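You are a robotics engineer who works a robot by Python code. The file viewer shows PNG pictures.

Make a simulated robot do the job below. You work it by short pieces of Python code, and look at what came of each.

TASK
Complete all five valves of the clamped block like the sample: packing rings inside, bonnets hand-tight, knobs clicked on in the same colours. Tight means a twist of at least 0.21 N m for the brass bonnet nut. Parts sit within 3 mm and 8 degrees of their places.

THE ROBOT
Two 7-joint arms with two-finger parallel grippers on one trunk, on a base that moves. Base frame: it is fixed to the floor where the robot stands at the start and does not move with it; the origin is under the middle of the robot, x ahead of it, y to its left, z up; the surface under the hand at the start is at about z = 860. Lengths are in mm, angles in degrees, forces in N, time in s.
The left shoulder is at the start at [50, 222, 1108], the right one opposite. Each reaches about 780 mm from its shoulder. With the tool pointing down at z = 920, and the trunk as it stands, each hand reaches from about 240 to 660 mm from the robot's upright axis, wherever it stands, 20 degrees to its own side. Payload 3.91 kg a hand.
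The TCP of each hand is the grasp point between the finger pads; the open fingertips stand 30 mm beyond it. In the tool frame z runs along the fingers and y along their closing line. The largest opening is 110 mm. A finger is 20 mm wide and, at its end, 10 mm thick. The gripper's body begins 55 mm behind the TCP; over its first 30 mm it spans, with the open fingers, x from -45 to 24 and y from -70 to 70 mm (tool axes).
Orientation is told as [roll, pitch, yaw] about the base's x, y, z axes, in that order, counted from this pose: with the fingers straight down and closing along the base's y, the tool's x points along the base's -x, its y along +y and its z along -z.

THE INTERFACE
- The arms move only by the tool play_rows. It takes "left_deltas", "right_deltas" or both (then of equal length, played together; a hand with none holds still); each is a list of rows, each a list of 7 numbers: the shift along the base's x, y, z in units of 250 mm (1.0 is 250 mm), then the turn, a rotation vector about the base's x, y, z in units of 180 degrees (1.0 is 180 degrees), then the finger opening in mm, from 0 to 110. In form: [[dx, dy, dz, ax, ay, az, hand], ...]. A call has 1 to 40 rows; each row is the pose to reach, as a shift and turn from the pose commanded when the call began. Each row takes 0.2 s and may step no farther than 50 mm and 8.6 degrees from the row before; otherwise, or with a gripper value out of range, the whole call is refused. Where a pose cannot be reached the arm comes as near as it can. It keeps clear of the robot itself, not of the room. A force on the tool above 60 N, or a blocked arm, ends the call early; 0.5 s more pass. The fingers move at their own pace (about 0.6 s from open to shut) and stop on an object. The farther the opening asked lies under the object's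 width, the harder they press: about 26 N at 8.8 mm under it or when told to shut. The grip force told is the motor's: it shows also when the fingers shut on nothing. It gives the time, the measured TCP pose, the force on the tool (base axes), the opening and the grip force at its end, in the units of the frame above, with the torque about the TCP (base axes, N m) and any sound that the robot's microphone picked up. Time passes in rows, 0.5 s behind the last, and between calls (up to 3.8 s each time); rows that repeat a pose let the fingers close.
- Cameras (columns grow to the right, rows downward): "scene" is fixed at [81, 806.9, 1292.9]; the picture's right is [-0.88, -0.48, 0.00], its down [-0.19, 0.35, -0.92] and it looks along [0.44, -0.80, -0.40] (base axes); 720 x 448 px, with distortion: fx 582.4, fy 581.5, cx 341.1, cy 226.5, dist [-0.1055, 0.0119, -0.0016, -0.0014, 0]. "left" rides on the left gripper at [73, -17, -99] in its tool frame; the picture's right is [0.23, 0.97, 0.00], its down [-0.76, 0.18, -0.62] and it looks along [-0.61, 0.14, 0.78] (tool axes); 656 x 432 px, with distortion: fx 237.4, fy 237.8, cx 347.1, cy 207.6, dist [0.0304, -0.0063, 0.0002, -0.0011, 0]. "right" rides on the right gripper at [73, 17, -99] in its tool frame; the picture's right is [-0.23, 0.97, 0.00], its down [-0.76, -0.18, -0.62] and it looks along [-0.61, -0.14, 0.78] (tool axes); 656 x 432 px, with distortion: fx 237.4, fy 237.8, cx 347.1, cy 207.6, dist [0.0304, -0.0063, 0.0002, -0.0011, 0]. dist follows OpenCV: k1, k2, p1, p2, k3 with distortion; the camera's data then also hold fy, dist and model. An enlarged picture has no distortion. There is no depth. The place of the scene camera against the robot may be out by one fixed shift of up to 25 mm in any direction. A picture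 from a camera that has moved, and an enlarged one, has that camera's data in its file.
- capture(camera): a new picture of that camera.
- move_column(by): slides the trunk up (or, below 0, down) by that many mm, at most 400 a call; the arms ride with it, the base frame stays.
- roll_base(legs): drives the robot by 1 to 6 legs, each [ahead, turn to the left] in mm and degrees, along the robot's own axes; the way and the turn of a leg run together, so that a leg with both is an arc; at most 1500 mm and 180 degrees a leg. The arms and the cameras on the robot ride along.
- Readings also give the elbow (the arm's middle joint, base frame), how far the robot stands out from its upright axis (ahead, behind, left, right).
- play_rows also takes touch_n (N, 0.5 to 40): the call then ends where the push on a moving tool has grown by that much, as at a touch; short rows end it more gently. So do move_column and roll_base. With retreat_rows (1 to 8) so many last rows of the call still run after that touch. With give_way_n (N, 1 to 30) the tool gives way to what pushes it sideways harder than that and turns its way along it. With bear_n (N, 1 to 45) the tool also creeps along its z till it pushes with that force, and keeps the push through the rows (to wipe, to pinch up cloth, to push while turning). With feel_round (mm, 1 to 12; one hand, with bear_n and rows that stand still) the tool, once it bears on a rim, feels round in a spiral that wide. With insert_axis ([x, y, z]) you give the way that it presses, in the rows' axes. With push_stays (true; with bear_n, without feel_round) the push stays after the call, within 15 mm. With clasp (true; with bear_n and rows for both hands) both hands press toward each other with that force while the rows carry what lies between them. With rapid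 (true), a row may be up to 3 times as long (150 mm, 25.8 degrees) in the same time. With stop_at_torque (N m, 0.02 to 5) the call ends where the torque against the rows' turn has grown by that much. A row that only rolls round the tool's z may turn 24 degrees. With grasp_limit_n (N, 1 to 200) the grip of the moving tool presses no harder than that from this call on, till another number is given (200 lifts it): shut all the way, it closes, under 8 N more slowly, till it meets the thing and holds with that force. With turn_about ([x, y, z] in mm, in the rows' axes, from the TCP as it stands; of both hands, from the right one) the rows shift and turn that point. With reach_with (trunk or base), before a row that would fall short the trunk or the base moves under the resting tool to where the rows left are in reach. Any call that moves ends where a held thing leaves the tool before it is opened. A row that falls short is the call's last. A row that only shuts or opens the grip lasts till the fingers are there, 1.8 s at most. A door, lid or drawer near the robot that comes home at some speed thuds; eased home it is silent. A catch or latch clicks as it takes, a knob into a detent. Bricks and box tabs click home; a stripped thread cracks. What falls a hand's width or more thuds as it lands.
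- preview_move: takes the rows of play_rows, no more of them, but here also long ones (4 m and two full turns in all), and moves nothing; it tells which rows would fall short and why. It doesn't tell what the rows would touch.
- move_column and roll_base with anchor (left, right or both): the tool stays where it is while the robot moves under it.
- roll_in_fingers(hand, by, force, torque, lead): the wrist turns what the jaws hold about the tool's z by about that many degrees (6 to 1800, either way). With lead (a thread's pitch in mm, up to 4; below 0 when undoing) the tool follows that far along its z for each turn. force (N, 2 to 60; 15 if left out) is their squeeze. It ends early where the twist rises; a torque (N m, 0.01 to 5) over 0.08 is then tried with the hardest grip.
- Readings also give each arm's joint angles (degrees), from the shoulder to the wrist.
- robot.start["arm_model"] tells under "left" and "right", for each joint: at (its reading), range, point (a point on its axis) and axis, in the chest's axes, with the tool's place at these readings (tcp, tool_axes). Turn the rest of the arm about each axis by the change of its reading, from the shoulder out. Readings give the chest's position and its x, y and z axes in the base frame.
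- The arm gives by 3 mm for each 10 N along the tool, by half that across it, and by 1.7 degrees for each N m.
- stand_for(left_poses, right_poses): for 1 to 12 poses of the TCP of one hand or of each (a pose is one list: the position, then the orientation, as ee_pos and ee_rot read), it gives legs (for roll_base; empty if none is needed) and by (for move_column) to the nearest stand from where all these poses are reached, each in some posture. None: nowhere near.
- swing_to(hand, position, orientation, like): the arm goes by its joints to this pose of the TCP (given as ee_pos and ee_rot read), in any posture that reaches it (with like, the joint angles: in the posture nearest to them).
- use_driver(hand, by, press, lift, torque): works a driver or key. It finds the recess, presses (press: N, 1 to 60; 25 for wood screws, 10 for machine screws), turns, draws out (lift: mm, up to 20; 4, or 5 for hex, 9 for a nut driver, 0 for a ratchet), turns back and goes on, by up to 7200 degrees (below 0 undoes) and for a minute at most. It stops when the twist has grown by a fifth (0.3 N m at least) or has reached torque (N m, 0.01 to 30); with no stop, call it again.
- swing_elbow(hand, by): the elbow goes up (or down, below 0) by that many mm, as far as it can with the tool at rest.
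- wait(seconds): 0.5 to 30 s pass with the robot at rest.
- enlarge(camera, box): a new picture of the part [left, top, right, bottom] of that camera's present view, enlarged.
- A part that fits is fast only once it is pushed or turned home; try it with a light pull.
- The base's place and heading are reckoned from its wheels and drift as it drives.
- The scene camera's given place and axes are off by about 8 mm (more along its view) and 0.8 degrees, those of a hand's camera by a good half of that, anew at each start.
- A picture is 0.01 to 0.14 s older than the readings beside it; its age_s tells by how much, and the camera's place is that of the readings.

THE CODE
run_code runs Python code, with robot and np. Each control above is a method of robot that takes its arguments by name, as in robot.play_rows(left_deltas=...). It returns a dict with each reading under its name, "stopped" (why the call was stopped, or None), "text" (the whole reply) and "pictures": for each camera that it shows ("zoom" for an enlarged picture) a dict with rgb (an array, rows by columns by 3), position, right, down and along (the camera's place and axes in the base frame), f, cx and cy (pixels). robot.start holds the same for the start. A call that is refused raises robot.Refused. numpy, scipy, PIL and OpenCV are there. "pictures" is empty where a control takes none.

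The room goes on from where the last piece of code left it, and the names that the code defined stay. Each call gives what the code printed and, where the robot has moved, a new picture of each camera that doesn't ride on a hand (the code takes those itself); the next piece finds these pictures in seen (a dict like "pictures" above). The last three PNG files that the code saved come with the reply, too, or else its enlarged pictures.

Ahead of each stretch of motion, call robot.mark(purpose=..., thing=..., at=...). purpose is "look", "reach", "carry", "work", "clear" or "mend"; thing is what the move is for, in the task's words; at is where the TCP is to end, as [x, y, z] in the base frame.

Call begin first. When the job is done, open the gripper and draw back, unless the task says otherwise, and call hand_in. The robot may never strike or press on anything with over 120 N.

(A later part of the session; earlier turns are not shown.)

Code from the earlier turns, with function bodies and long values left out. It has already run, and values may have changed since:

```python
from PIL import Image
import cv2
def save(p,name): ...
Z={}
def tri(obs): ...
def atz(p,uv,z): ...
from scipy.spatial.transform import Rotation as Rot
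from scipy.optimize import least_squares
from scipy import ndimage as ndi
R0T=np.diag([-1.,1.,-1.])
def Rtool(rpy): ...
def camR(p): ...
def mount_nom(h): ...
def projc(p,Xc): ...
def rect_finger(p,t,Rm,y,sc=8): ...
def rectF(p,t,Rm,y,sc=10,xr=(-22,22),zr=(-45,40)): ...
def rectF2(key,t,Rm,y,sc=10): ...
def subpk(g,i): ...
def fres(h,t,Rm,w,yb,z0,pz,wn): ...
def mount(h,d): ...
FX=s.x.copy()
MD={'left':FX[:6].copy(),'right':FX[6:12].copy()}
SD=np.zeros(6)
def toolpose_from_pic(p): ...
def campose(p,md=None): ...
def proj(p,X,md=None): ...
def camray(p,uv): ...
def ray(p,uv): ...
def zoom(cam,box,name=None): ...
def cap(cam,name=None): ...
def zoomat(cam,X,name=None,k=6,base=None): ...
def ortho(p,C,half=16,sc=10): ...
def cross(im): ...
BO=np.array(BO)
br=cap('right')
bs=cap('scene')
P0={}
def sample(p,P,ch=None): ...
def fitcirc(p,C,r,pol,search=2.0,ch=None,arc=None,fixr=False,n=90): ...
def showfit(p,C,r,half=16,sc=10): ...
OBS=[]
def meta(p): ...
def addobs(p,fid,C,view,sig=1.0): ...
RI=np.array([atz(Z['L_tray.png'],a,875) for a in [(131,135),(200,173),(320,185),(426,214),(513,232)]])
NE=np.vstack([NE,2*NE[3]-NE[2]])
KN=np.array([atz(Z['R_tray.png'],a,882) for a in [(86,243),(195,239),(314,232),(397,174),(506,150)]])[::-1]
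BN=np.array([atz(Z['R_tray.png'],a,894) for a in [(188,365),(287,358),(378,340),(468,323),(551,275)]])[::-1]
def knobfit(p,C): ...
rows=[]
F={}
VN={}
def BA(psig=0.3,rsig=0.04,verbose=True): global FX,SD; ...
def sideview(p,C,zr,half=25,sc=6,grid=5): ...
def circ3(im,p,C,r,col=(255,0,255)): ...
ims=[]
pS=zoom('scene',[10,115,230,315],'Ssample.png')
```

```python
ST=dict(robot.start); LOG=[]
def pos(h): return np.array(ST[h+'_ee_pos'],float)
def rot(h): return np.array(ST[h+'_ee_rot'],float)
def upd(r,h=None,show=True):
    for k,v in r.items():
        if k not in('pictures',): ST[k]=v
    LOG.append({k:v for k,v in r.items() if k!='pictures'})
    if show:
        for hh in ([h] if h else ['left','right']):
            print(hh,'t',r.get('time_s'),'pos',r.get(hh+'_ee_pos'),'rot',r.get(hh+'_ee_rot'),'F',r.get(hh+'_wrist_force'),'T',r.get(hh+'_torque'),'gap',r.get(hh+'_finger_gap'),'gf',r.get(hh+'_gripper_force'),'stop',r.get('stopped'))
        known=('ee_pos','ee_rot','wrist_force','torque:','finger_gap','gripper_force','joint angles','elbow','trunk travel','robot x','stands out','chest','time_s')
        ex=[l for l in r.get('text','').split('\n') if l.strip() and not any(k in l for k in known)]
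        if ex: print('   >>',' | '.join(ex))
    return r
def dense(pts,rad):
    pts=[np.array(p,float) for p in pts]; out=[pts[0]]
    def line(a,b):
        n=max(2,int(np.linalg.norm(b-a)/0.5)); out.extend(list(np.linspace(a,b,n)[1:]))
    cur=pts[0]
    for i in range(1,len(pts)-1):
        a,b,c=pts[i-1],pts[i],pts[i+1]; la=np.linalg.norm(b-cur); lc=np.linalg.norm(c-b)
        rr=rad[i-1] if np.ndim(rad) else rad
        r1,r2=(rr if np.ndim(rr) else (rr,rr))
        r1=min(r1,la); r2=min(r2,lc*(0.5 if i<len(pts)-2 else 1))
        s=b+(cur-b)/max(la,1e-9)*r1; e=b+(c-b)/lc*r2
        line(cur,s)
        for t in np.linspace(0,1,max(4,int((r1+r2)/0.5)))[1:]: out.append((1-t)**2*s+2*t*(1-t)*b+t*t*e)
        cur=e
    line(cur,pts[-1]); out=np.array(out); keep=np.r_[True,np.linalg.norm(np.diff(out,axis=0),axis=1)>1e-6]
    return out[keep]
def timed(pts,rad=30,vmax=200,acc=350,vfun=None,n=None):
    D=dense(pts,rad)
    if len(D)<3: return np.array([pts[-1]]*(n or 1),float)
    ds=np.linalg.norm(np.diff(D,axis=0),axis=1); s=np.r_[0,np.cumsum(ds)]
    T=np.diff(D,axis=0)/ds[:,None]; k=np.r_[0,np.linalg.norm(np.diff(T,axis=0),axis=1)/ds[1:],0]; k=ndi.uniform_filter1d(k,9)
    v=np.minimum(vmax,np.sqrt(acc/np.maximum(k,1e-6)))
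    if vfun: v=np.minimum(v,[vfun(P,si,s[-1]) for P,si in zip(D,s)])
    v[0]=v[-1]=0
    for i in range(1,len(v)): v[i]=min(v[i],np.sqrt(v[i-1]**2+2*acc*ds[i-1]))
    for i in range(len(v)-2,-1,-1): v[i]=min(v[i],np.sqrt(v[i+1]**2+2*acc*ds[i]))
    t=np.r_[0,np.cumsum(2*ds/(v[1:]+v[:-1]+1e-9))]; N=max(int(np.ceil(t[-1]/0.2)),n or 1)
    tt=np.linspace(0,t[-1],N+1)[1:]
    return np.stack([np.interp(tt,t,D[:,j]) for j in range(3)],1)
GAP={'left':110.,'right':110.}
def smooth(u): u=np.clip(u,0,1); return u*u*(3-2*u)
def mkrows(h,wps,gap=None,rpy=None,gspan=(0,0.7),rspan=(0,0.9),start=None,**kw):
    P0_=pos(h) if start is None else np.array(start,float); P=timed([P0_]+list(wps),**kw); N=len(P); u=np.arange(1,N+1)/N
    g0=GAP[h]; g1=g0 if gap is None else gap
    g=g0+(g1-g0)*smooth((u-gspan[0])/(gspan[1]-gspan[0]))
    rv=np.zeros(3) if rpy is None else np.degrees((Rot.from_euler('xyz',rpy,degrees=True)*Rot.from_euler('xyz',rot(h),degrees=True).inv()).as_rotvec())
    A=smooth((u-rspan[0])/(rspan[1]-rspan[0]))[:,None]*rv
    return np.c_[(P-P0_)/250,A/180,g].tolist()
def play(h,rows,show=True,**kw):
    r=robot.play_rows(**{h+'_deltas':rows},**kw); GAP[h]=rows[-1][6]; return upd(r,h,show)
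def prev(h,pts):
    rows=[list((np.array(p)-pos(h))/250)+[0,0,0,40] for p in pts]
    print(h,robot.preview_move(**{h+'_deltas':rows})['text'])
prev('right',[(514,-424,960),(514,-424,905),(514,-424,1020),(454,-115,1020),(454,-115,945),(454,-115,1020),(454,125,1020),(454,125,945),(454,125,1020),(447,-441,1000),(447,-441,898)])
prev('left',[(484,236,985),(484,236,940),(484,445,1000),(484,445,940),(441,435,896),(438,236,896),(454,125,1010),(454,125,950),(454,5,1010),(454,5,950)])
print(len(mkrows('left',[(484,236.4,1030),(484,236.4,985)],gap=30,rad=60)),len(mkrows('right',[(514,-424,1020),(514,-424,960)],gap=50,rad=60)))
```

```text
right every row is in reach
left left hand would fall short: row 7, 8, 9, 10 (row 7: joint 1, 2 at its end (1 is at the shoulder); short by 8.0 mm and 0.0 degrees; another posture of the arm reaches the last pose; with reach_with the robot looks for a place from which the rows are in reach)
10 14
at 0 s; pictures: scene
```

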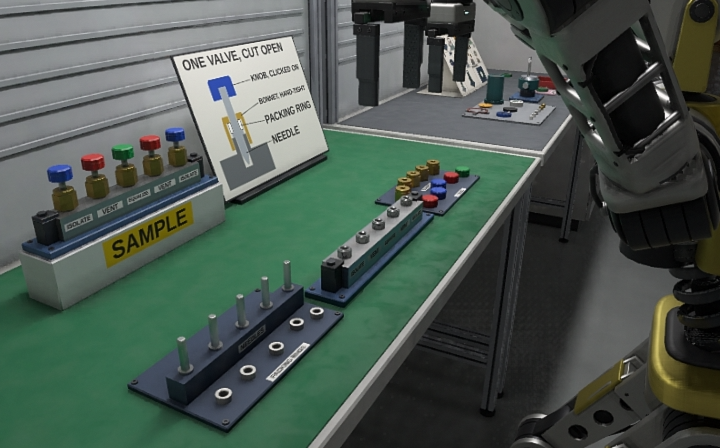

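```python
AM=robot.start['arm_model']; CH=np.array(robot.start['chest position'])
def fk(h,q,full=False):
    m=AM[h]; R=np.eye(3); t=np.zeros(3); pts=[]
    for i in range(7):
        a=np.array(m['axis'][i]); a=a/np.linalg.norm(a); p=np.array(m['point'][i]); pts.append(R@p+t+CH)
        Ri=Rot.from_rotvec(a*np.radians(q[i]-m['at'][i])).as_matrix(); t=R@(p-Ri@p)+t; R=R@Ri
    P=R@np.array(m['tcp'])+t+CH; Rt=R@np.array(m['tool_axes']).T
    return (P,Rt,pts) if full else (P,Rt)
def ik(h,P,rpy,q0,w=0.002):
    rg=np.array(AM[h]['range']); Rd=Rtool(rpy); q0=np.clip(q0,rg[:,0]+0.1,rg[:,1]-0.1)
    def f(q):
        p,R=fk(h,q); return np.r_[p-P,200*Rot.from_matrix(R@Rd.T).as_rotvec(),w*(q-q0)]
    s=least_squares(f,q0,bounds=(rg[:,0],rg[:,1]),max_nfev=60); return s.x,np.linalg.norm(s.fun[:6])
def margin(h,q):
    rg=np.array(AM[h]['range']); return np.minimum(q-rg[:,0],rg[:,1]-q).min()
rng=np.random.default_rng(0); rg=np.array(AM['left']['range'])
for P in [(484,236,985),(454,-115,1010)]:
    sol=[]
    for k in range(50):
        q,e=ik('left',np.array(P),[0,0,0],rng.uniform(rg[:,0],rg[:,1]))
        if e<0.5: sol.append(q)
    print(P)
    for q in sorted(sol,key=lambda q:(q[1]>90,q[5]>0,q[0])): print('  ',np.round(q),round(margin('left',q)),np.round(fk('left',q,True)[2][3]))
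```

```text
(484, 236, 985)
   [  75.   41.  -55.   91.   78. -115.   44.] 0 [ 281.  404. 1057.]
   [  75.   41.  -55.   91.   78. -115.   44.] 0 [ 281.  404. 1057.]
   [  75.   41.  -55.   91.   78. -115.   44.] 0 [ 281.  404. 1057.]
   [  75.   41.  -55.   91.   78. -115.   44.] 0 [ 281.  404. 1057.]
   [  87.   45.  -73.   91.   88. -105.   45.] 10 [ 274.  419. 1101.]
   [ 95.  46. -84.  91.  93. -99.  45.] 16 [ 269.  423. 1128.]
   [ 95.  46. -85.  91.  94. -99.  45.] 16 [ 269.  423. 1129.]
   [ 122.   41. -123.   91.  113.  -79.   40.] 24 [ 256.  406. 1221.]
   [  75.   41.  -55.   91. -102.  115. -136.] 0 [ 281.  404. 1057.]
   [  83.   44.  -68.   91.  -95.  108. -135.] 7 [ 276.  416. 1089.]
   [ 107.   46. -101.   91.  -79.   91. -136.] 24 [ 263.  422. 1167.]
   [ 107.   46. -101.   91.  -78.   91. -136.] 24 [ 263.  422. 1168.]
   [ 130.   36. -137.   91.  -58.   72. -144.] 10 [ 251.  387. 1255.]
   [-62. 137.  62.  91. 110. -82.  42.] 4 [ 258.  412. 1207.]
   [-47. 147.  37.  91. 127. -68.  34.] 0 [ 249.  374. 1270.]
   [ -51.  144.   44.   91.  -58.   72. -143.] 3 [ 251.  388. 1253.]
   [ -48.  147.   38.   91.  -53.   69. -146.] 0 [ 249.  376. 1269.]
(454, -115, 1010)
   [  83.  -17.  -57.   57.   63. -115.   66.] 0 [ 330.  119. 1086.]
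   [  83.  -17.  -57.   57.   63. -115.   66.] 0 [ 330.  119. 1086.]
   [  83.  -17.  -57.   57.   63. -115.   66.] 0 [ 330.  119. 1086.]
   [  83.  -17.  -57.   57.   63. -115.   66.] 0 [ 330.  119. 1086.]
   [  83.  -17.  -57.   57.   63. -115.   66.] 0 [ 330.  119. 1086.]
   [  83.  -17.  -57.   57.   63. -115.   66.] 0 [ 330.  119. 1086.]
   [  89.  -14.  -67.   57.   76. -109.   68.] 6 [ 335.  133. 1111.]
   [  94.  -12.  -76.   57.   86. -104.   69.] 11 [ 336.  140. 1134.]
   [  95.  -12.  -76.   57.   87. -103.   69.] 11 [ 336.  141. 1136.]
   [  97.  -12.  -80.   57.   91. -101.   69.] 11 [ 335.  142. 1145.]
   [  97.  -12.  -80.   57.   91. -101.   69.] 11 [ 335.  143. 1147.]
   [  97.  -12.  -81.   57.   92. -100.   69.] 11 [ 335.  143. 1147.]
   [105. -11. -94.  57. 106. -92.  68.] 12 [ 329.  144. 1182.]
   [ 109.  -12. -101.   57.  114.  -89.   67.] 11 [ 323.  142. 1199.]
   [ 112.  -12. -105.   57.  118.  -86.   66.] 11 [ 319.  140. 1209.]
   [ 108.  -11.  -98.   57.  -70.   90. -113.] 12 [ 326.  144. 1192.]
   [ 110.  -12. -102.   57.  -65.   88. -114.] 11 [ 322.  142. 1203.]
   [ 110.  -12. -102.   57.  -64.   88. -114.] 11 [ 321.  141. 1203.]
   [ 113.  -12. -106.   57.  -60.   86. -115.] 11 [ 317.  139. 1212.]
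   [ 114.  -13. -108.   57.  -58.   84. -116.] 10 [ 315.  137. 1217.]
   [ 114.  -13. -108.   57.  -58.   84. -116.] 10 [ 314.  137. 1218.]
   [ 126.  -19. -130.   57.  -31.   75. -125.] 4 [ 282.  110. 1258.]
   [ 126.  -20. -131.   57.  -30.   74. -126.] 3 [ 280.  107. 1260.]
at 0 s; pictures: none, as the robot has not moved
```

```python
qa=np.array(ST['left_joint angles'])
for zt in (1060,1030):
  for q0 in ([100,46,-92,91,97,-95,45],[115,46,-110,91,107,-90,45]):
    qb,e=ik('left',np.array([478,236,zt]),[0,0,0],np.array(q0,float)); print(zt,np.round(qb),e)
    for u in np.linspace(0,1,9):
        P,R,pts=fk('left',qa+(qb-qa)*u,True); print('   ',np.round(P),np.round(R[:,2],2),'elbow',np.round(pts[3]))
# sample's place
for uv in [(228,122),(304,98),(372,76),(433,57),(488,40)]:
    print([np.round(atz(pS,uv,z)) for z in (1020,1030,1040)])
```

```text
1060 [ 108.   45.  -89.   87.  102. -104.   44.] 1.7987923167579665e-05
    [ 350.  203. 1202.] [-0.  0. -1.] elbow [ 154.  402. 1322.]
    [ 347.  311. 1218.] [ 0.12 -0.07 -0.99] elbow [  89.  450. 1297.]
    [ 332.  398. 1196.] [ 0.19 -0.19 -0.96] elbow [  46.  487. 1245.]
    [ 330.  443. 1146.] [ 0.21 -0.33 -0.92] elbow [  37.  511. 1182.]
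    [ 352.  442. 1089.] [ 0.17 -0.45 -0.87] elbow [  61.  520. 1125.]
    [ 390.  401. 1049.] [ 0.09 -0.51 -0.85] elbow [ 111.  513. 1090.]
    [ 428.  338. 1033.] [-0.01 -0.47 -0.89] elbow [ 174.  493. 1087.]
    [ 457.  277. 1038.] [-0.06 -0.29 -0.96] elbow [ 230.  460. 1118.]
    [ 478.  236. 1060.] [-0. -0. -1.] elbow [ 265.  417. 1176.]
1060 [ 120.   44. -107.   87.  111.  -95.   42.] 1.6562773512257987e-05
    [ 350.  203. 1202.] [-0.  0. -1.] elbow [ 154.  402. 1322.]
    [ 347.  314. 1217.] [ 0.12 -0.1  -0.99] elbow [  84.  451. 1296.]
    [ 333.  399. 1192.] [ 0.2  -0.24 -0.95] elbow [  40.  488. 1242.]
    [ 334.  438. 1138.] [ 0.23 -0.4  -0.89] elbow [  33.  512. 1177.]
    [ 361.  426. 1082.] [ 0.18 -0.54 -0.82] elbow [  63.  520. 1121.]
    [ 401.  374. 1046.] [ 0.08 -0.59 -0.8 ] elbow [ 118.  512. 1093.]
    [ 436.  308. 1033.] [-0.03 -0.52 -0.85] elbow [ 181.  490. 1102.]
    [ 460.  254. 1038.] [-0.07 -0.32 -0.94] elbow [ 231.  456. 1147.]
    [ 478.  236. 1060.] [-0. -0. -1.] elbow [ 252.  413. 1216.]
1030 [ 105.   46.  -90.   90.  100. -101.   45.] 9.312003237865508e-06
    [ 350.  203. 1202.] [-0.  0. -1.] elbow [ 154.  402. 1322.]
    [ 349.  311. 1214.] [ 0.11 -0.07 -0.99] elbow [  90.  449. 1297.]
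    [ 335.  396. 1191.] [ 0.18 -0.18 -0.97] elbow [  48.  486. 1247.]
    [ 333.  442. 1138.] [ 0.2  -0.31 -0.93] elbow [  37.  510. 1184.]
    [ 354.  441. 1080.] [ 0.17 -0.43 -0.89] elbow [  59.  519. 1127.]
    [ 390.  400. 1035.] [ 0.09 -0.49 -0.87] elbow [ 107.  514. 1090.]
    [ 427.  338. 1015.] [-0.01 -0.45 -0.89] elbow [ 168.  495. 1084.]
    [ 456.  276. 1014.] [-0.05 -0.28 -0.96] elbow [ 226.  463. 1110.]
    [ 478.  236. 1030.] [-0. -0. -1.] elbow [ 264.  422. 1164.]
1030 [ 117.   45. -108.   90.  109.  -92.   43.] 7.319998084272928e-06
    [ 350.  203. 1202.] [-0.  0. -1.] elbow [ 154.  402. 1322.]
    [ 349.  313. 1214.] [ 0.12 -0.09 -0.99] elbow [  85.  450. 1297.]
    [ 336.  398. 1187.] [ 0.2  -0.23 -0.95] elbow [  41.  487. 1244.]
    [ 337.  437. 1131.] [ 0.22 -0.38 -0.9 ] elbow [  33.  511. 1179.]
    [ 363.  425. 1072.] [ 0.18 -0.52 -0.84] elbow [  61.  520. 1123.]
    [ 402.  373. 1032.] [ 0.08 -0.57 -0.82] elbow [ 115.  513. 1093.]
    [ 435.  306. 1014.] [-0.02 -0.51 -0.86] elbow [ 177.  492. 1098.]
    [ 459.  253. 1014.] [-0.07 -0.31 -0.95] elbow [ 229.  459. 1139.]
    [ 478.  236. 1030.] [-0. -0. -1.] elbow [ 254.  417. 1205.]
[array([ 904.,  264., 1020.]), array([ 875.,  284., 1030.]), array([ 846.,  304., 1040.])]
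[array([ 904.,  197., 1020.]), array([ 875.,  219., 1030.]), array([ 846.,  241., 1040.])]
[array([ 905.,  128., 1020.]), array([ 876.,  153., 1030.]), array([ 847.,  177., 1040.])]
[array([ 905.,   62., 1020.]), array([ 876.,   88., 1030.]), array([ 847.,  115., 1040.])]
[array([ 904.,   -4., 1020.]), array([ 875.,   25., 1030.]), array([ 846.,   54., 1040.])]
at 0 s; pictures: none, as the robot has not moved
```

```python
robot.mark(purpose='reach',thing='needle',at=[484,236.4,1030])
r=upd(robot.swing_to(hand='left',position=[484,236.4,1030],orientation=[0,0,0],like=[104,46,-90,90,100,-100,45]),'left')
print(r['text'])
b=cap('left','a.png'); T,Rt=toolpose_from_pic(b); print(T,Rot.from_matrix(Rt@R0T).as_euler('xyz',degrees=True))
```

```text
left t 5.2 pos [484.3, 236.5, 1029.8] rot [0.0, 0.2, -0.1] F [-0.2, 0.4, 0.2] T [0.01, -0.02, -0.03] gap 110.0 gf 0.1 stop None
time_s: 5.2
left_ee_pos: [484.3, 236.5, 1029.8]
left_ee_rot: [0.0, 0.2, -0.1]
left_wrist_force: [-0.2, 0.4, 0.2]
left_torque: [0.01, -0.02, -0.03]
left_finger_gap: 110.0
left_gripper_force: 0.1
left_joint angles: [102.2, 45.0, -86.6, 88.3, 98.5, -102.3, 44.3]
left_elbow: [266.0, 418.2, 1154.6]
right_ee_pos: [387.0, -114.6, 1161.0]
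right_ee_rot: [0.0, 0.0, 0.0]
right_wrist_force: [0.1, 0.5, 0.3]
right_torque: [0.02, 0.01, 0.04]
right_finger_gap: 110.0
right_gripper_force: 0.0
right_joint angles: [113.6, 29.7, -73.5, 93.7, -65.4, 115.3, -107.4]
right_elbow: [290.8, -353.5, 1218.1]
trunk travel left (down, up): [-350.0, 132.0]
robot x, y, heading: [3.5, 3.3, -0.0]
stands out: [532.0, 293.0, 483.0, 421.0]
chest position: [0.2, -0.3, 1107.6]
chest axes: [[1.0, 0.0, 0.0001], [0.0, 1.0, -0.0001], [-0.0001, 0.0001, 1.0]]
[ 483.49  237.32 1029.39] [-0.08  0.06 -0.02]
at 5 s; pictures: scene, a.png
```

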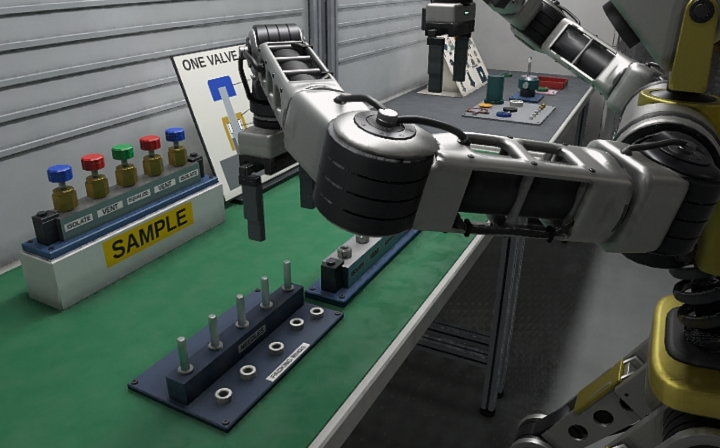

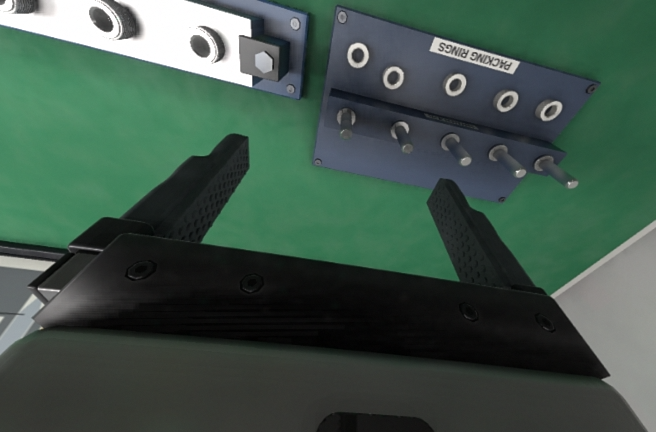

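```python
RAD={'boss':(6.68,+1,None),'ring':(9.22,-1,None),'needle':(3.9,-1,(-130,100)),'bonnet':(6.0,+1,None)}
VIEWINFO={}
def observe(cam,view,fids,search=2.5,name='a.png',k=6):
    b=cap(cam); ims=[]; VIEWINFO[view]=dict(ee=pos(cam),rot=rot(cam),q=np.array(ST[cam+'_joint angles']),pic=toolpose_from_pic(b),chest=np.array(ST['chest position']))
    for f in fids:
        uv=proj(b,F[f])
        if not(8<uv[0]<648 and 8<uv[1]<424): print(f,'out of view'); continue
        p=zoomat(cam,F[f],base=b,k=k)
        if f[0]=='knob': C,r,e=knobfit(p,F[f]); e=0
        else:
            r0,pol,arc=RAD[f[0]]; C,r,e=fitcirc(p,F[f],r0,pol,search=search,arc=arc,fixr=(arc is not None))
        print(f,C-F[f],round(r,2),round(e,3)); hf=20 if f[0] in('knob','bonnet') else 12; ims.append(showfit(p,C,r,half=hf,sc=120/hf))
        if e<0.12: addobs(p,f,C,view,sig={'needle':2,'knob':3}.get(f[0],1))
    while len(ims)%5 and len(ims)>5: ims.append(np.zeros_like(ims[0]))
    if name and ims: Image.fromarray(np.vstack([np.hstack(ims[i:i+5]) for i in range(0,len(ims),5)])).save(name)
observe('left','left1',[('ring',i) for i in range(5)]+[('needle',i) for i in range(5)]+[('boss',3),('boss',4)])
BA(psig=0.5,rsig=0.08)
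```

```text
('ring', 0) [0.14 0.14 0.  ] 9.25 0.024
('ring', 1) [0.01 0.08 0.  ] 9.19 0.034
('ring', 2) [-0.03  0.03  0.  ] 9.23 0.022
('ring', 3) [-0.08 -0.1   0.  ] 9.24 0.02
('ring', 4) [-0.17 -0.16  0.  ] 9.26 0.021
('needle', 0) [-0.08  0.3   0.  ] 3.9 0.053
('needle', 1) [-0.32  0.26  0.  ] 3.9 0.068
('needle', 2) [-0.36  0.42  0.  ] 3.9 0.036
('needle', 3) [-0.42  0.39  0.  ] 3.9 0.04
('needle', 4) [-0.54  0.35  0.  ] 3.9 0.043
('boss', 3) [0.33 0.13 0.  ] 6.65 0.012
('boss', 4) [0.21 0.26 0.  ] 6.65 0.014
L [-2.96  1.4   6.3   0.04 -0.11  0.05] R [ 0.58  0.17 -0.84  0.12 -0.26  0.04] S [-2.74 13.59  9.43  0.31 -0.32 -0.03] [ 9.71 55.41 24.42  4.2 ]
sd [0.42 0.21 0.66 0.06 0.12 0.06 0.44 0.24 0.7  0.06 0.11 0.07] [0.9 0.8] [1.13 1.02 1.17 1.   1.11]
bonnet [[506.34, -223.26, 894.61], [523.22, -273.01, 894.61], [523.85, -323.49, 894.61], [521.99, -371.66, 894.61], [514.72, -423.99, 894.61]]
boss [[453.84, -114.8, 919.86], [453.87, -54.77, 919.86], [453.81, 5.31, 919.86], [453.85, 65.33, 919.86], [453.85, 125.41, 919.86]]
knob [[448.1, -226.17, 883.21], [448.13, -278.3, 883.21], [466.27, -329.89, 883.21], [457.23, -389.01, 883.21], [447.38, -441.36, 883.21]]
needle [[483.74, 236.53, 939.91], [483.77, 288.56, 939.91], [483.85, 340.69, 939.91], [483.8, 392.81, 939.91], [483.84, 444.9, 939.91]]
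ring [[437.83, 236.6, 874.55], [447.23, 273.03, 874.55], [440.01, 331.83, 874.55], [442.22, 388.0, 874.55], [440.96, 435.35, 874.55]]
left0 [ 0.09  0.25 -0.15 -0.09 -0.05  0.03] rms 0.038
right0 [-0.11 -0.02  0.14  0.03 -0.    0.05] rms 0.015
scene0 None rms 0.064
left1 [ 0.02 -0.25  0.    0.02  0.04 -0.04] rms 0.039
at 5 s; pictures: a.png
```

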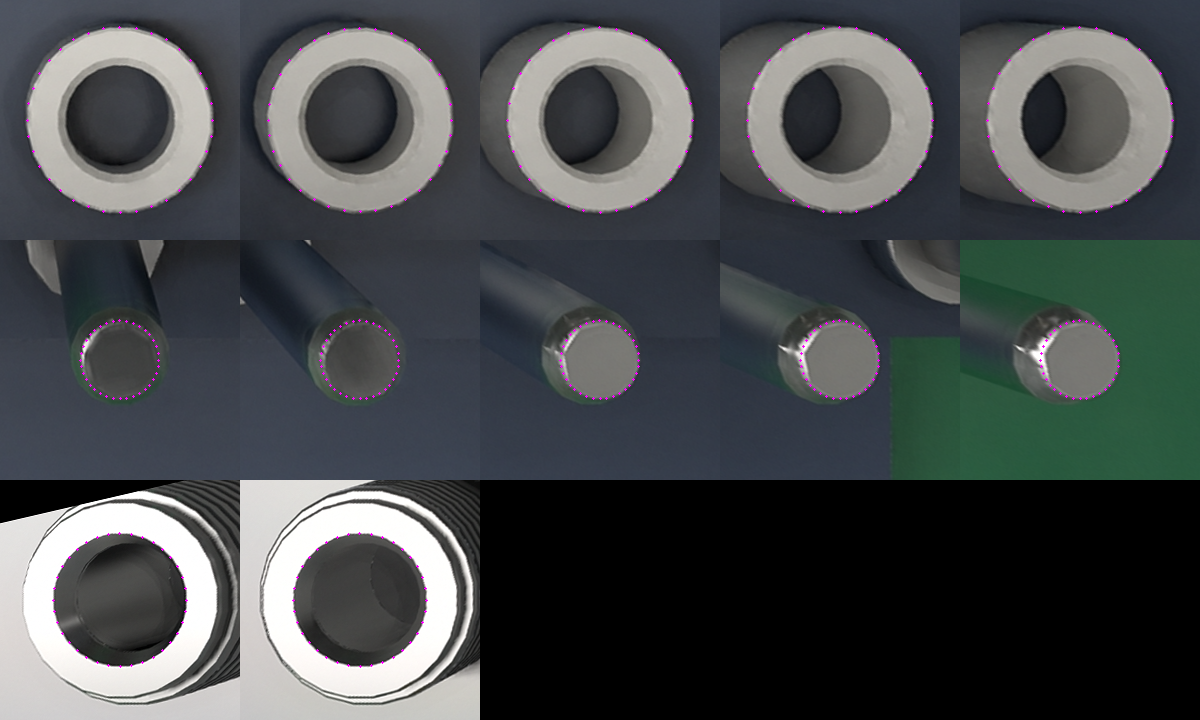

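```python
RAD['needle']=(3.7,-1,(-130,100))
PP={}
def refresh(h):
    b=cap(h); T,Rt=toolpose_from_pic(b); PP[h]=(T,Rot.from_matrix(Rt@R0T).as_euler('xyz',degrees=True),b); return PP[h]
def pos(h): return PP[h][0].copy()
def rot(h): return PP[h][1].copy()
_upd=upd
def upd(r,h=None,show=True):
    _upd(r,h,show)
    for hh in ('left','right'): refresh(hh)
    if show:
        for hh in ([h] if h else ['left','right']): print('   pic pose',hh,PP[hh][0],PP[hh][1])
    return r
refresh('left');refresh('right')
def play2(L,R,**kw):
    n=max(len(L),len(R)); L=L+[L[-1]]*(n-len(L)); R=R+[R[-1]]*(n-len(R))
    r=robot.play_rows(left_deltas=L,right_deltas=R,**kw); GAP['left']=L[-1][6]; GAP['right']=R[-1][6]; return upd(r)
g=np.r_[F['needle',0][:2]+[0.2,0],940]
robot.mark(purpose='reach',thing='needle',at=g.tolist())
Rr=mkrows('right',[(514.7,-424,1040),(514.7,-424,965)],gap=50,rad=[(120,60)],rpy=[0,0,0])
L=mkrows('left',[g],gap=26,gspan=(0,0.6),vmax=80,n=10)
play2(L,Rr)
observe('left','left2',[('ring',i) for i in range(5)]+[('needle',i) for i in range(3)]+[('boss',4)])
save(PP['left'][2],'b.png')
```

```text
left t 8.5 pos [483.6, 236.2, 940.3] rot [0.0, 0.2, -0.1] F [0.5, 0.1, -0.8] T [0.02, 0.03, 0.0] gap 25.7 gf 0.0 stop None
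right t 8.5 pos [513.0, -425.3, 965.7] rot [-0.1, 0.1, -0.1] F [-0.1, -0.3, 0.4] T [0.01, -0.01, 0.0] gap 50.1 gf 0.1 stop None
   >> left joints allow a turn about the tool's z of: [210.0, -120.0] | right joints allow a turn about the tool's z of: [340.0, 0.0]
   pic pose left [484.18 236.56 938.19] [ 0.03  0.09 -0.15]
   pic pose right [ 511.88 -423.39  964.72] [-0.16  0.1  -0.16]
('ring', 0) [-0.57 -0.17  0.  ] 9.16 0.024
('ring', 1) [-0.65 -0.57  0.  ] 9.13 0.024
('ring', 2) [-0.54 -1.07  0.  ] 9.17 0.02
('ring', 3) [-0.5  -1.55  0.  ] 9.19 0.024
('ring', 4) [-0.51 -1.93  0.  ] 9.21 0.028
('needle', 0) [-1.48 -0.25  0.  ] 3.7 0.02
('needle', 1) [-1.34 -1.05  0.  ] 3.7 0.032
('needle', 2) [-1.35 -1.81  0.  ] 3.7 0.028
('boss', 4) [-1.04  1.4   0.  ] 6.56 0.013
at 9 s; pictures: scene, a.png, b.png
```

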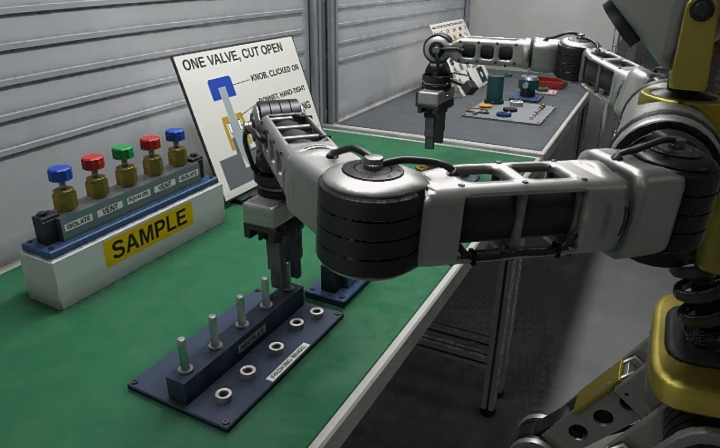

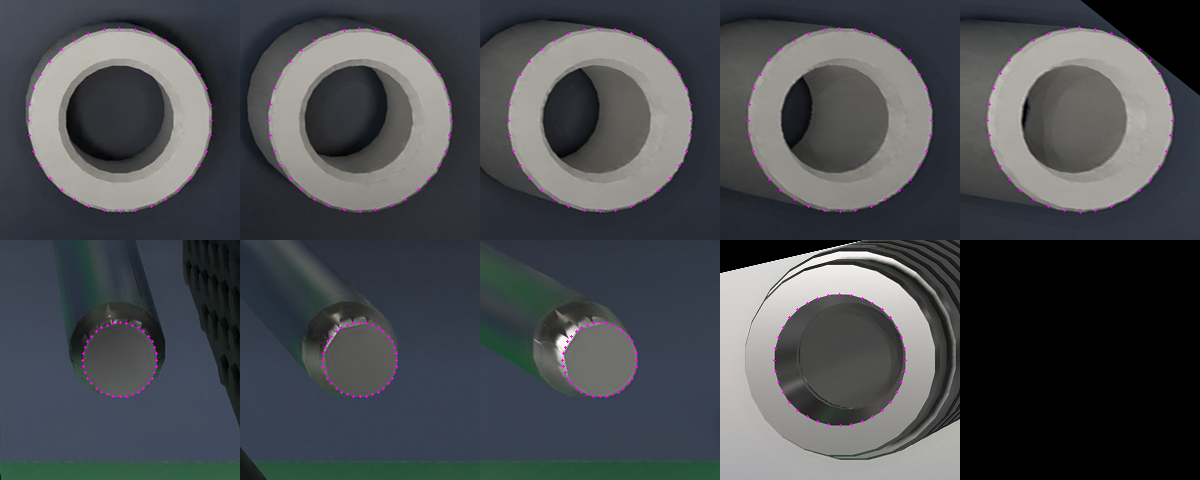

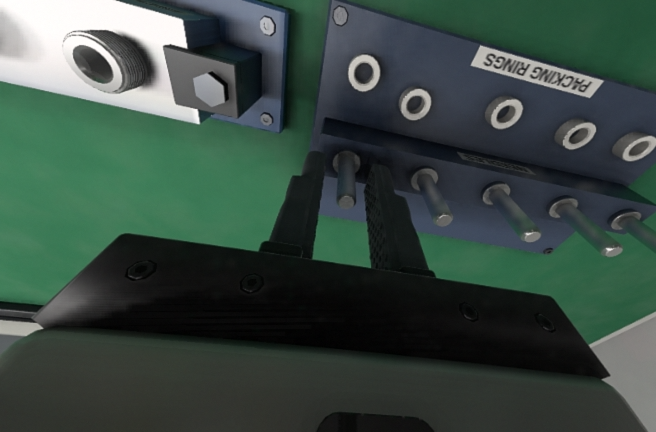

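```python
print(ST['right_joint angles'],ST['left_joint angles'],ST['chest position'])
observe('right','right1',[('bonnet',i) for i in range(5)]+[('knob',i) for i in range(5)],search=3.5)
BA(psig=0.7,rsig=0.08)
def truepose(v):
    T,Rt=VIEWINFO[v]['pic']; n=VN[v]; Rt=Rot.from_rotvec(np.radians(n[3:])).as_matrix()@Rt
    return T+n[:3],Rot.from_matrix(Rt@R0T).as_euler('xyz',degrees=True)
for v in ('left1','left2','right1'):
    I=VIEWINFO[v]; h=v[:-1]; print(v,truepose(v),'pic',I['pic'][0],'fk',fk(h,I['q'])[0]-CH+I['chest'])
save(PP['right'][2],'b.png')
```

```text
[103.6, 56.3, -103.4, 67.9, -82.4, 91.1, -168.9] [92.7, 46.9, -89.8, 92.0, 92.0, -92.2, 45.0] [0.8, -0.3, 1108.9]
('bonnet', 0) out of view
('bonnet', 1) [-1.97  1.59  0.  ] 6.06 0.01
('bonnet', 2) [-1.97  1.15  0.  ] 6.07 0.013
('bonnet', 3) [-1.99  1.25  0.  ] 6.06 0.016
('bonnet', 4) [-2.    0.83  0.  ] 5.92 0.059
('knob', 0) out of view
('knob', 1) out of view
('knob', 2) [-2.    1.83  0.  ] 14.32 0
('knob', 3) [-2.4   1.52  0.  ] 14.5 0
('knob', 4) [-2.43  1.19  0.  ] 14.55 0
L [-3.03  1.53  6.2   0.08 -0.05  0.09] R [ 0.53  0.26 -0.86  0.14 -0.24  0.07] S [-1.16 12.6   9.21  0.29 -0.25 -0.1 ] [ 9.71 55.41 24.42  4.2 ]
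sd [0.43 0.19 0.66 0.05 0.12 0.06 0.44 0.22 0.7  0.06 0.12 0.06] [0.78 0.51] [0.96 0.93 0.98 0.92 0.99]
bonnet [[505.27, -222.73, 895.03], [522.05, -272.42, 895.03], [522.64, -323.06, 895.03], [520.72, -370.89, 895.03], [513.45, -423.28, 895.03]]
boss [[452.98, -114.37, 920.3], [453.06, -54.43, 920.3], [453.08, 5.55, 920.3], [453.17, 65.48, 920.3], [453.23, 125.46, 920.3]]
knob [[447.01, -225.46, 883.97], [446.99, -277.48, 883.97], [465.13, -328.94, 883.97], [455.89, -387.88, 883.97], [446.03, -440.16, 883.97]]
needle [[483.2, 236.34, 940.28], [483.29, 288.26, 940.28], [483.4, 340.29, 940.28], [483.4, 392.26, 940.28], [483.49, 444.23, 940.28]]
ring [[437.32, 236.41, 875.08], [446.73, 272.75, 875.08], [439.59, 331.44, 875.08], [441.87, 387.48, 875.08], [440.63, 434.72, 875.08]]
left0 [ 0.17  0.38 -0.39 -0.08 -0.05  0.  ] rms 0.045
right0 [-0.61  0.47  0.1   0.04  0.02  0.02] rms 0.035
scene0 None rms 0.081
left1 [-0.31 -0.43 -0.02  0.04  0.03 -0.06] rms 0.038
left2 [-0.01 -0.14  1.7  -0.02  0.03  0.01] rms 0.037
right1 [ 1.13 -0.26 -0.5   0.   -0.01 -0.01] rms 0.055
left1 (array([ 483.19,  236.89, 1029.37]), array([-0.04,  0.1 , -0.09])) pic [ 483.49  237.32 1029.39] fk [ 483.45  235.62 1029.94]
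left2 (array([484.17, 236.42, 939.89]), array([ 0.01,  0.12, -0.14])) pic [484.18 236.56 938.19] fk [485.33 235.64 940.44]
right1 (array([ 513.01, -423.65,  964.22]), array([-0.16,  0.09, -0.17])) pic [ 511.88 -423.39  964.72] fk [ 514.31 -425.35  964.54]
at 9 s; pictures: a.png, b.png
```

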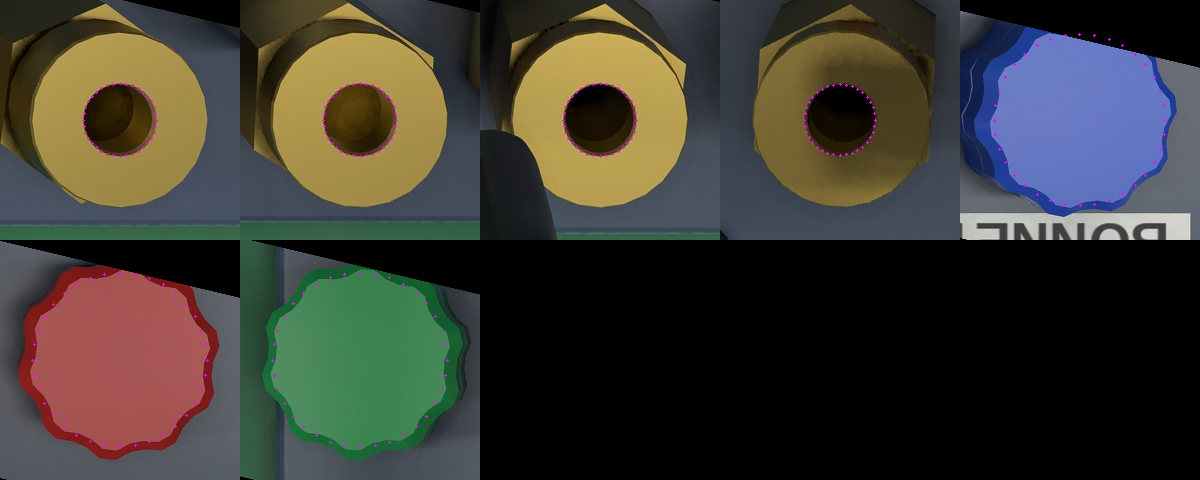

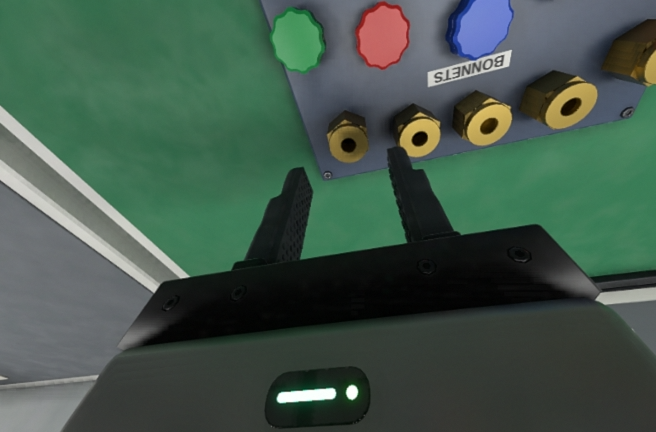

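```python
for I in VIEWINFO.values(): pass
def setpose(h,v):
    T,e=truepose(v); PP[h]=(T,e,PP[h][2])
robot.mark(purpose='reach',thing='needle',at=[484,236.4,940])
play('left',[[0,0,0,0,0,0,2.0]])
save(PP['left'][2],'a.png')
p=zoom('left',[290,130,410,230],'b.png')
```

```text
left t 9.1 pos [483.7, 236.2, 940.2] rot [0.0, 0.2, -0.1] F [0.1, -0.6, -0.2] T [0.0, -0.02, 0.01] gap 9.3 gf 25.5 stop None
   >> left_mean force: [0.06, -0.23, 0.03] | right_mean force: [-0.13, 0.11, -0.32] | left joints allow a turn about the tool's z of: [210.0, -120.0]
   pic pose left [484.19 236.58 938.1 ] [ 0.04  0.09 -0.15]
at 9 s; pictures: scene, a.png, b.png
```

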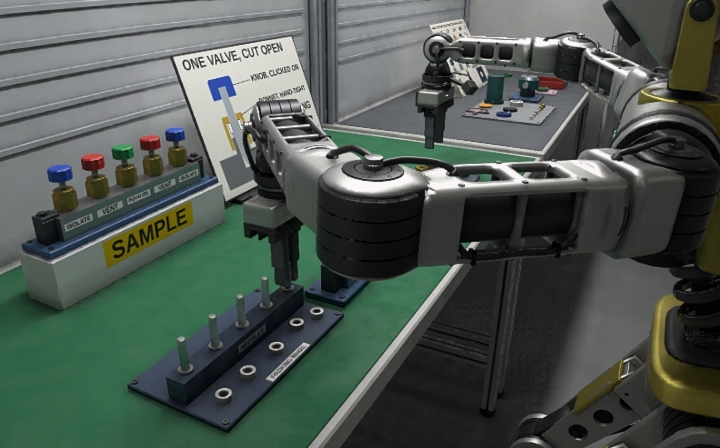

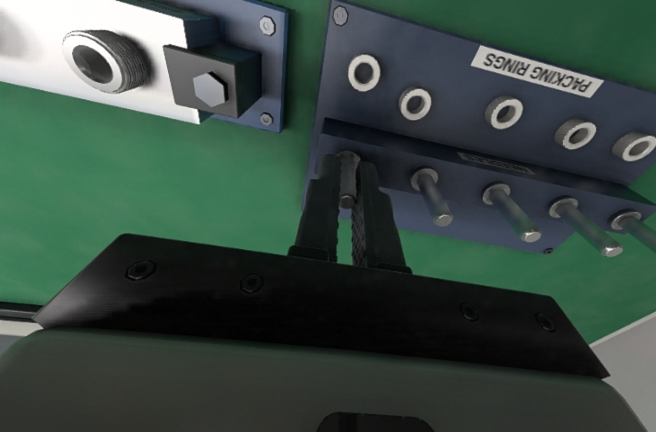

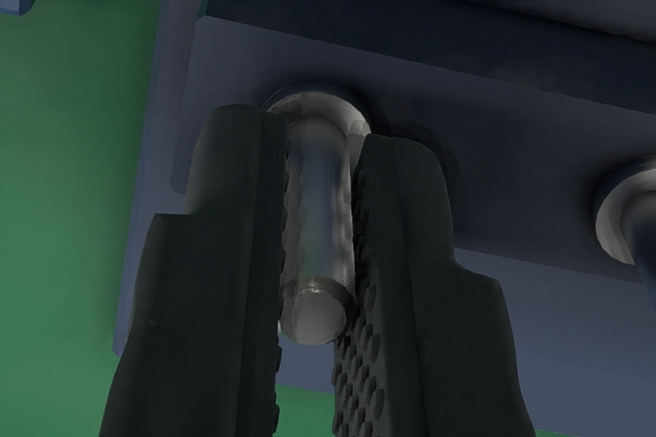

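```python
setpose('left','left2'); P=pos('left'); off=F['needle',0]-P; print('needle top rel TCP',off)
tgt=np.r_[F['boss',0][:2]-off[:2],1004]
robot.mark(purpose='carry',thing='needle',at=[tgt[0],tgt[1],964])
rows=mkrows('left',[(P[0],P[1],1022),(tgt[0],tgt[1],1022),tgt],rad=[(42,50),(50,16)],rpy=[0,0,0],vfun=lambda X,s,L:70 if s<35 else 999)
print(len(rows))
play('left',rows)
print(ST['left_joint angles'])
save(PP['left'][2],'a.png')
p=zoom('left',[295,105,405,178],'b.png')
ps=zoomat('scene',F['boss',0]+[0,0,15],'c.png')
```

```text
needle top rel TCP [-0.97 -0.07  0.39]
16
left t 12.6 pos [452.8, -116.1, 1002.9] rot [0.0, 0.2, -0.1] F [-0.1, -0.3, 0.4] T [0.02, 0.0, 0.01] gap 9.3 gf 25.8 stop None
   >> left joints allow a turn about the tool's z of: [240.0, -100.0]
   pic pose left [ 452.86 -114.68 1003.29] [ 0.05  0.18 -0.22]
[100.4, -11.2, -87.5, 57.2, 98.5, -96.0, 69.0]
at 13 s; pictures: scene, a.png, b.png, c.png
```

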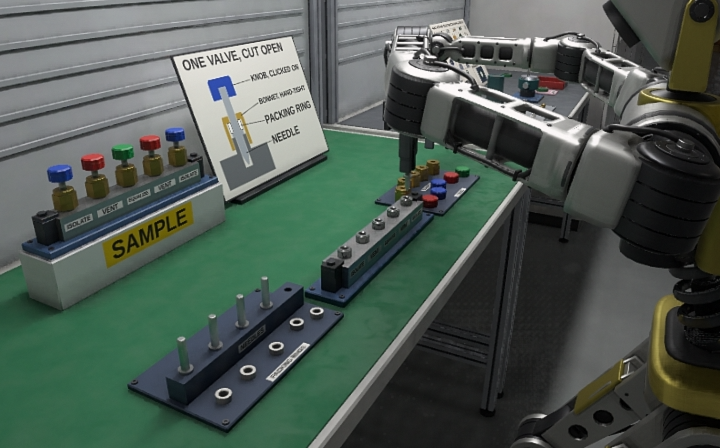

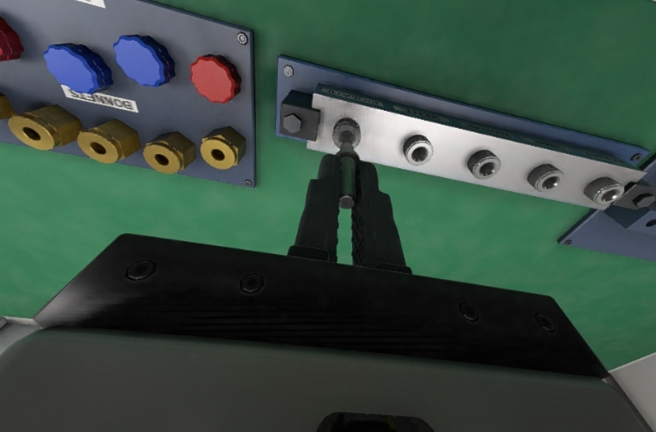

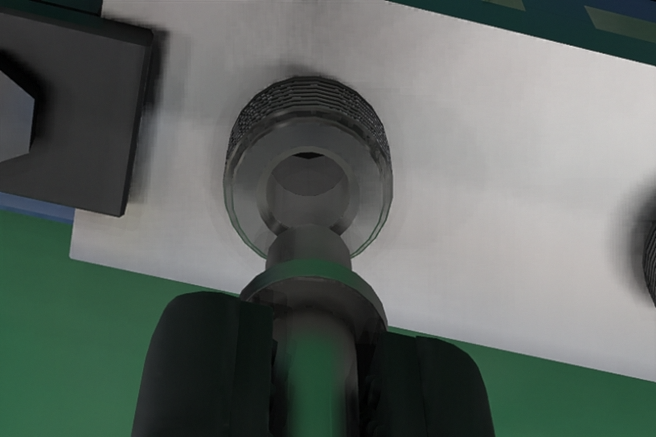

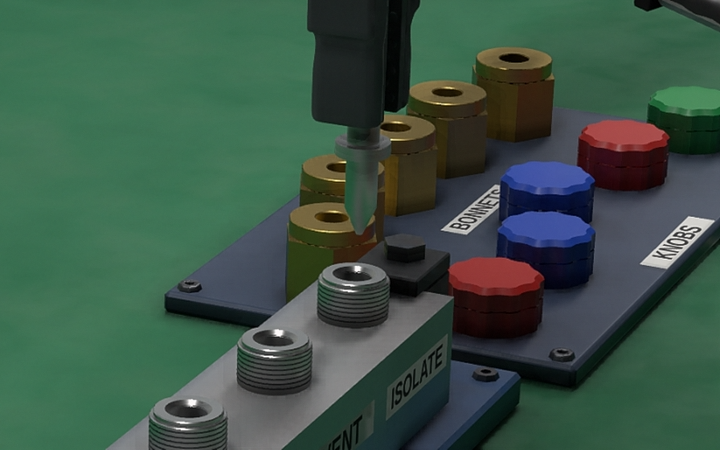

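```python
observe('left','left3',[('boss',i) for i in range(5)]+[('bonnet',i) for i in range(3)]+[('knob',0),('knob',1)])
BA(psig=0.7,rsig=0.08,verbose=False); print(MD,SD,[F['boss',i] for i in range(5)])
setpose('left','left3'); print(PP['left'][:2])
def fixpic(p,T,rpy):
    # picture with its given pose replaced by the solved tool pose
    q=dict(p); t,Rm=mount_nom(p['cam']); Rt=Rtool(rpy); R=Rt@Rm; q['position']=T+Rt@t; q['right'],q['down'],q['along']=R.T; return q
def zfix(h,X,k=6):
    b=fixpic(PP[h][2],PP[h][0],PP[h][1]); return fixpic(zoomat(h,X,base=b,k=k),PP[h][0],PP[h][1])
pl=zfix('left',F['boss',0]+[0,0,25],k=4)
ps=zoomat('scene',F['boss',0]+[0,0,25])
Image.fromarray(np.hstack([sideview(ps,F['boss',0],(905,985),half=20,sc=10),sideview(pl,F['boss',0],(905,985),half=20,sc=10)])).save('b.png')
```

```text
('boss', 0) [0.51 0.11 0.  ] 6.37 0.072
('boss', 1) [0.1  0.09 0.  ] 6.64 0.012
('boss', 2) [0.24 0.21 0.  ] 6.62 0.031
('boss', 3) [0.3  0.39 0.  ] 6.65 0.02
('boss', 4) [0.43 0.59 0.  ] 6.66 0.013
('bonnet', 0) [ 0.08 -0.36  0.  ] 6.02 0.03
('bonnet', 1) [-0.26 -0.17  0.  ] 5.69 0.048
('bonnet', 2) [-0.37 -0.2   0.  ] 5.64 0.032
('knob', 0) [-0.14 -0.17  0.  ] 14.47 0
('knob', 1) [-0.24 -0.22  0.  ] 14.49 0
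{'left': array([-2.97,  1.53,  6.23,  0.08, -0.09,  0.09]), 'right': array([ 0.5 ,  0.28, -0.89,  0.14, -0.22,  0.08])} [-0.47 12.44  9.19  0.29 -0.23 -0.13] [array([ 453.  , -114.35,  920.4 ]), array([453.05, -54.43, 920.4 ]), array([453.09,   5.54, 920.4 ]), array([453.2 ,  65.47, 920.4 ]), array([453.28, 125.43, 920.4 ])]
(array([ 452.81, -114.59, 1003.07]), array([ 0.03,  0.16, -0.17]))
at 13 s; pictures: a.png, b.png
```

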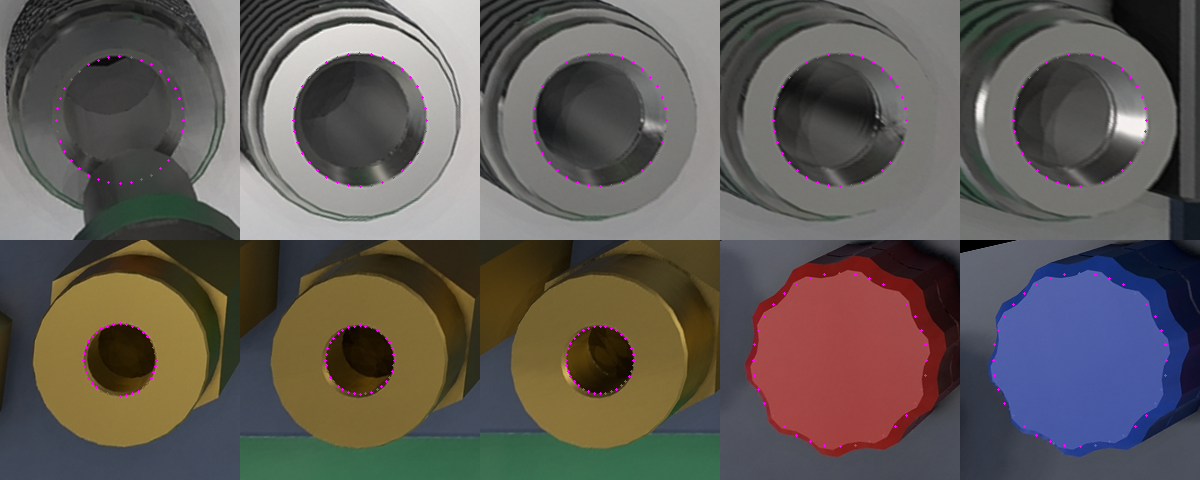

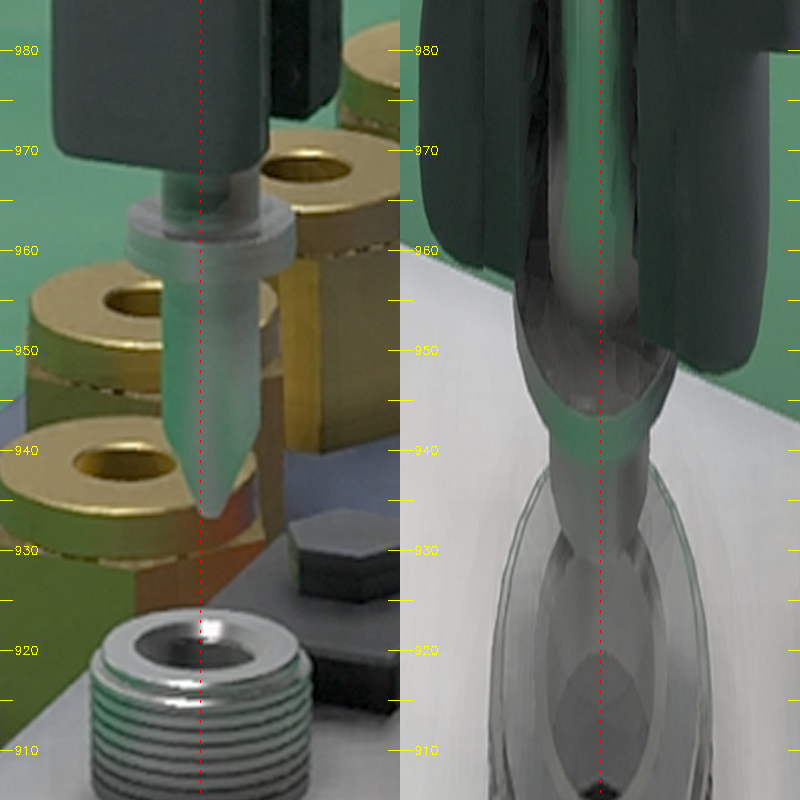

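```python
P=pos('left'); tgt=np.r_[F['boss',0][:2]-off[:2],P[2]-39.2]
robot.mark(purpose='carry',thing='needle',at=tgt.tolist())
rows=mkrows('left',[(tgt[0],tgt[1],P[2]-8),tgt],rad=4,vmax=25,acc=60)
play('left',rows,touch_n=6)
ps=zoomat('scene',F['boss',0]+[0,0,15])
Image.fromarray(sideview(ps,F['boss',0],(900,960),half=25,sc=10)).save('b.png')
```

```text
left t 15.1 pos [455.2, -115.2, 967.3] rot [-0.1, 0.3, -0.2] F [-3.3, -1.7, 0.9] T [-0.03, 0.12, 0.04] gap 9.3 gf 26.0 stop None
   >> left joints allow a turn about the tool's z of: [240.0, -100.0]
   pic pose left [ 454.39 -113.81  966.17] [-0.1   0.31 -0.11]
at 15 s; pictures: scene, b.png
```

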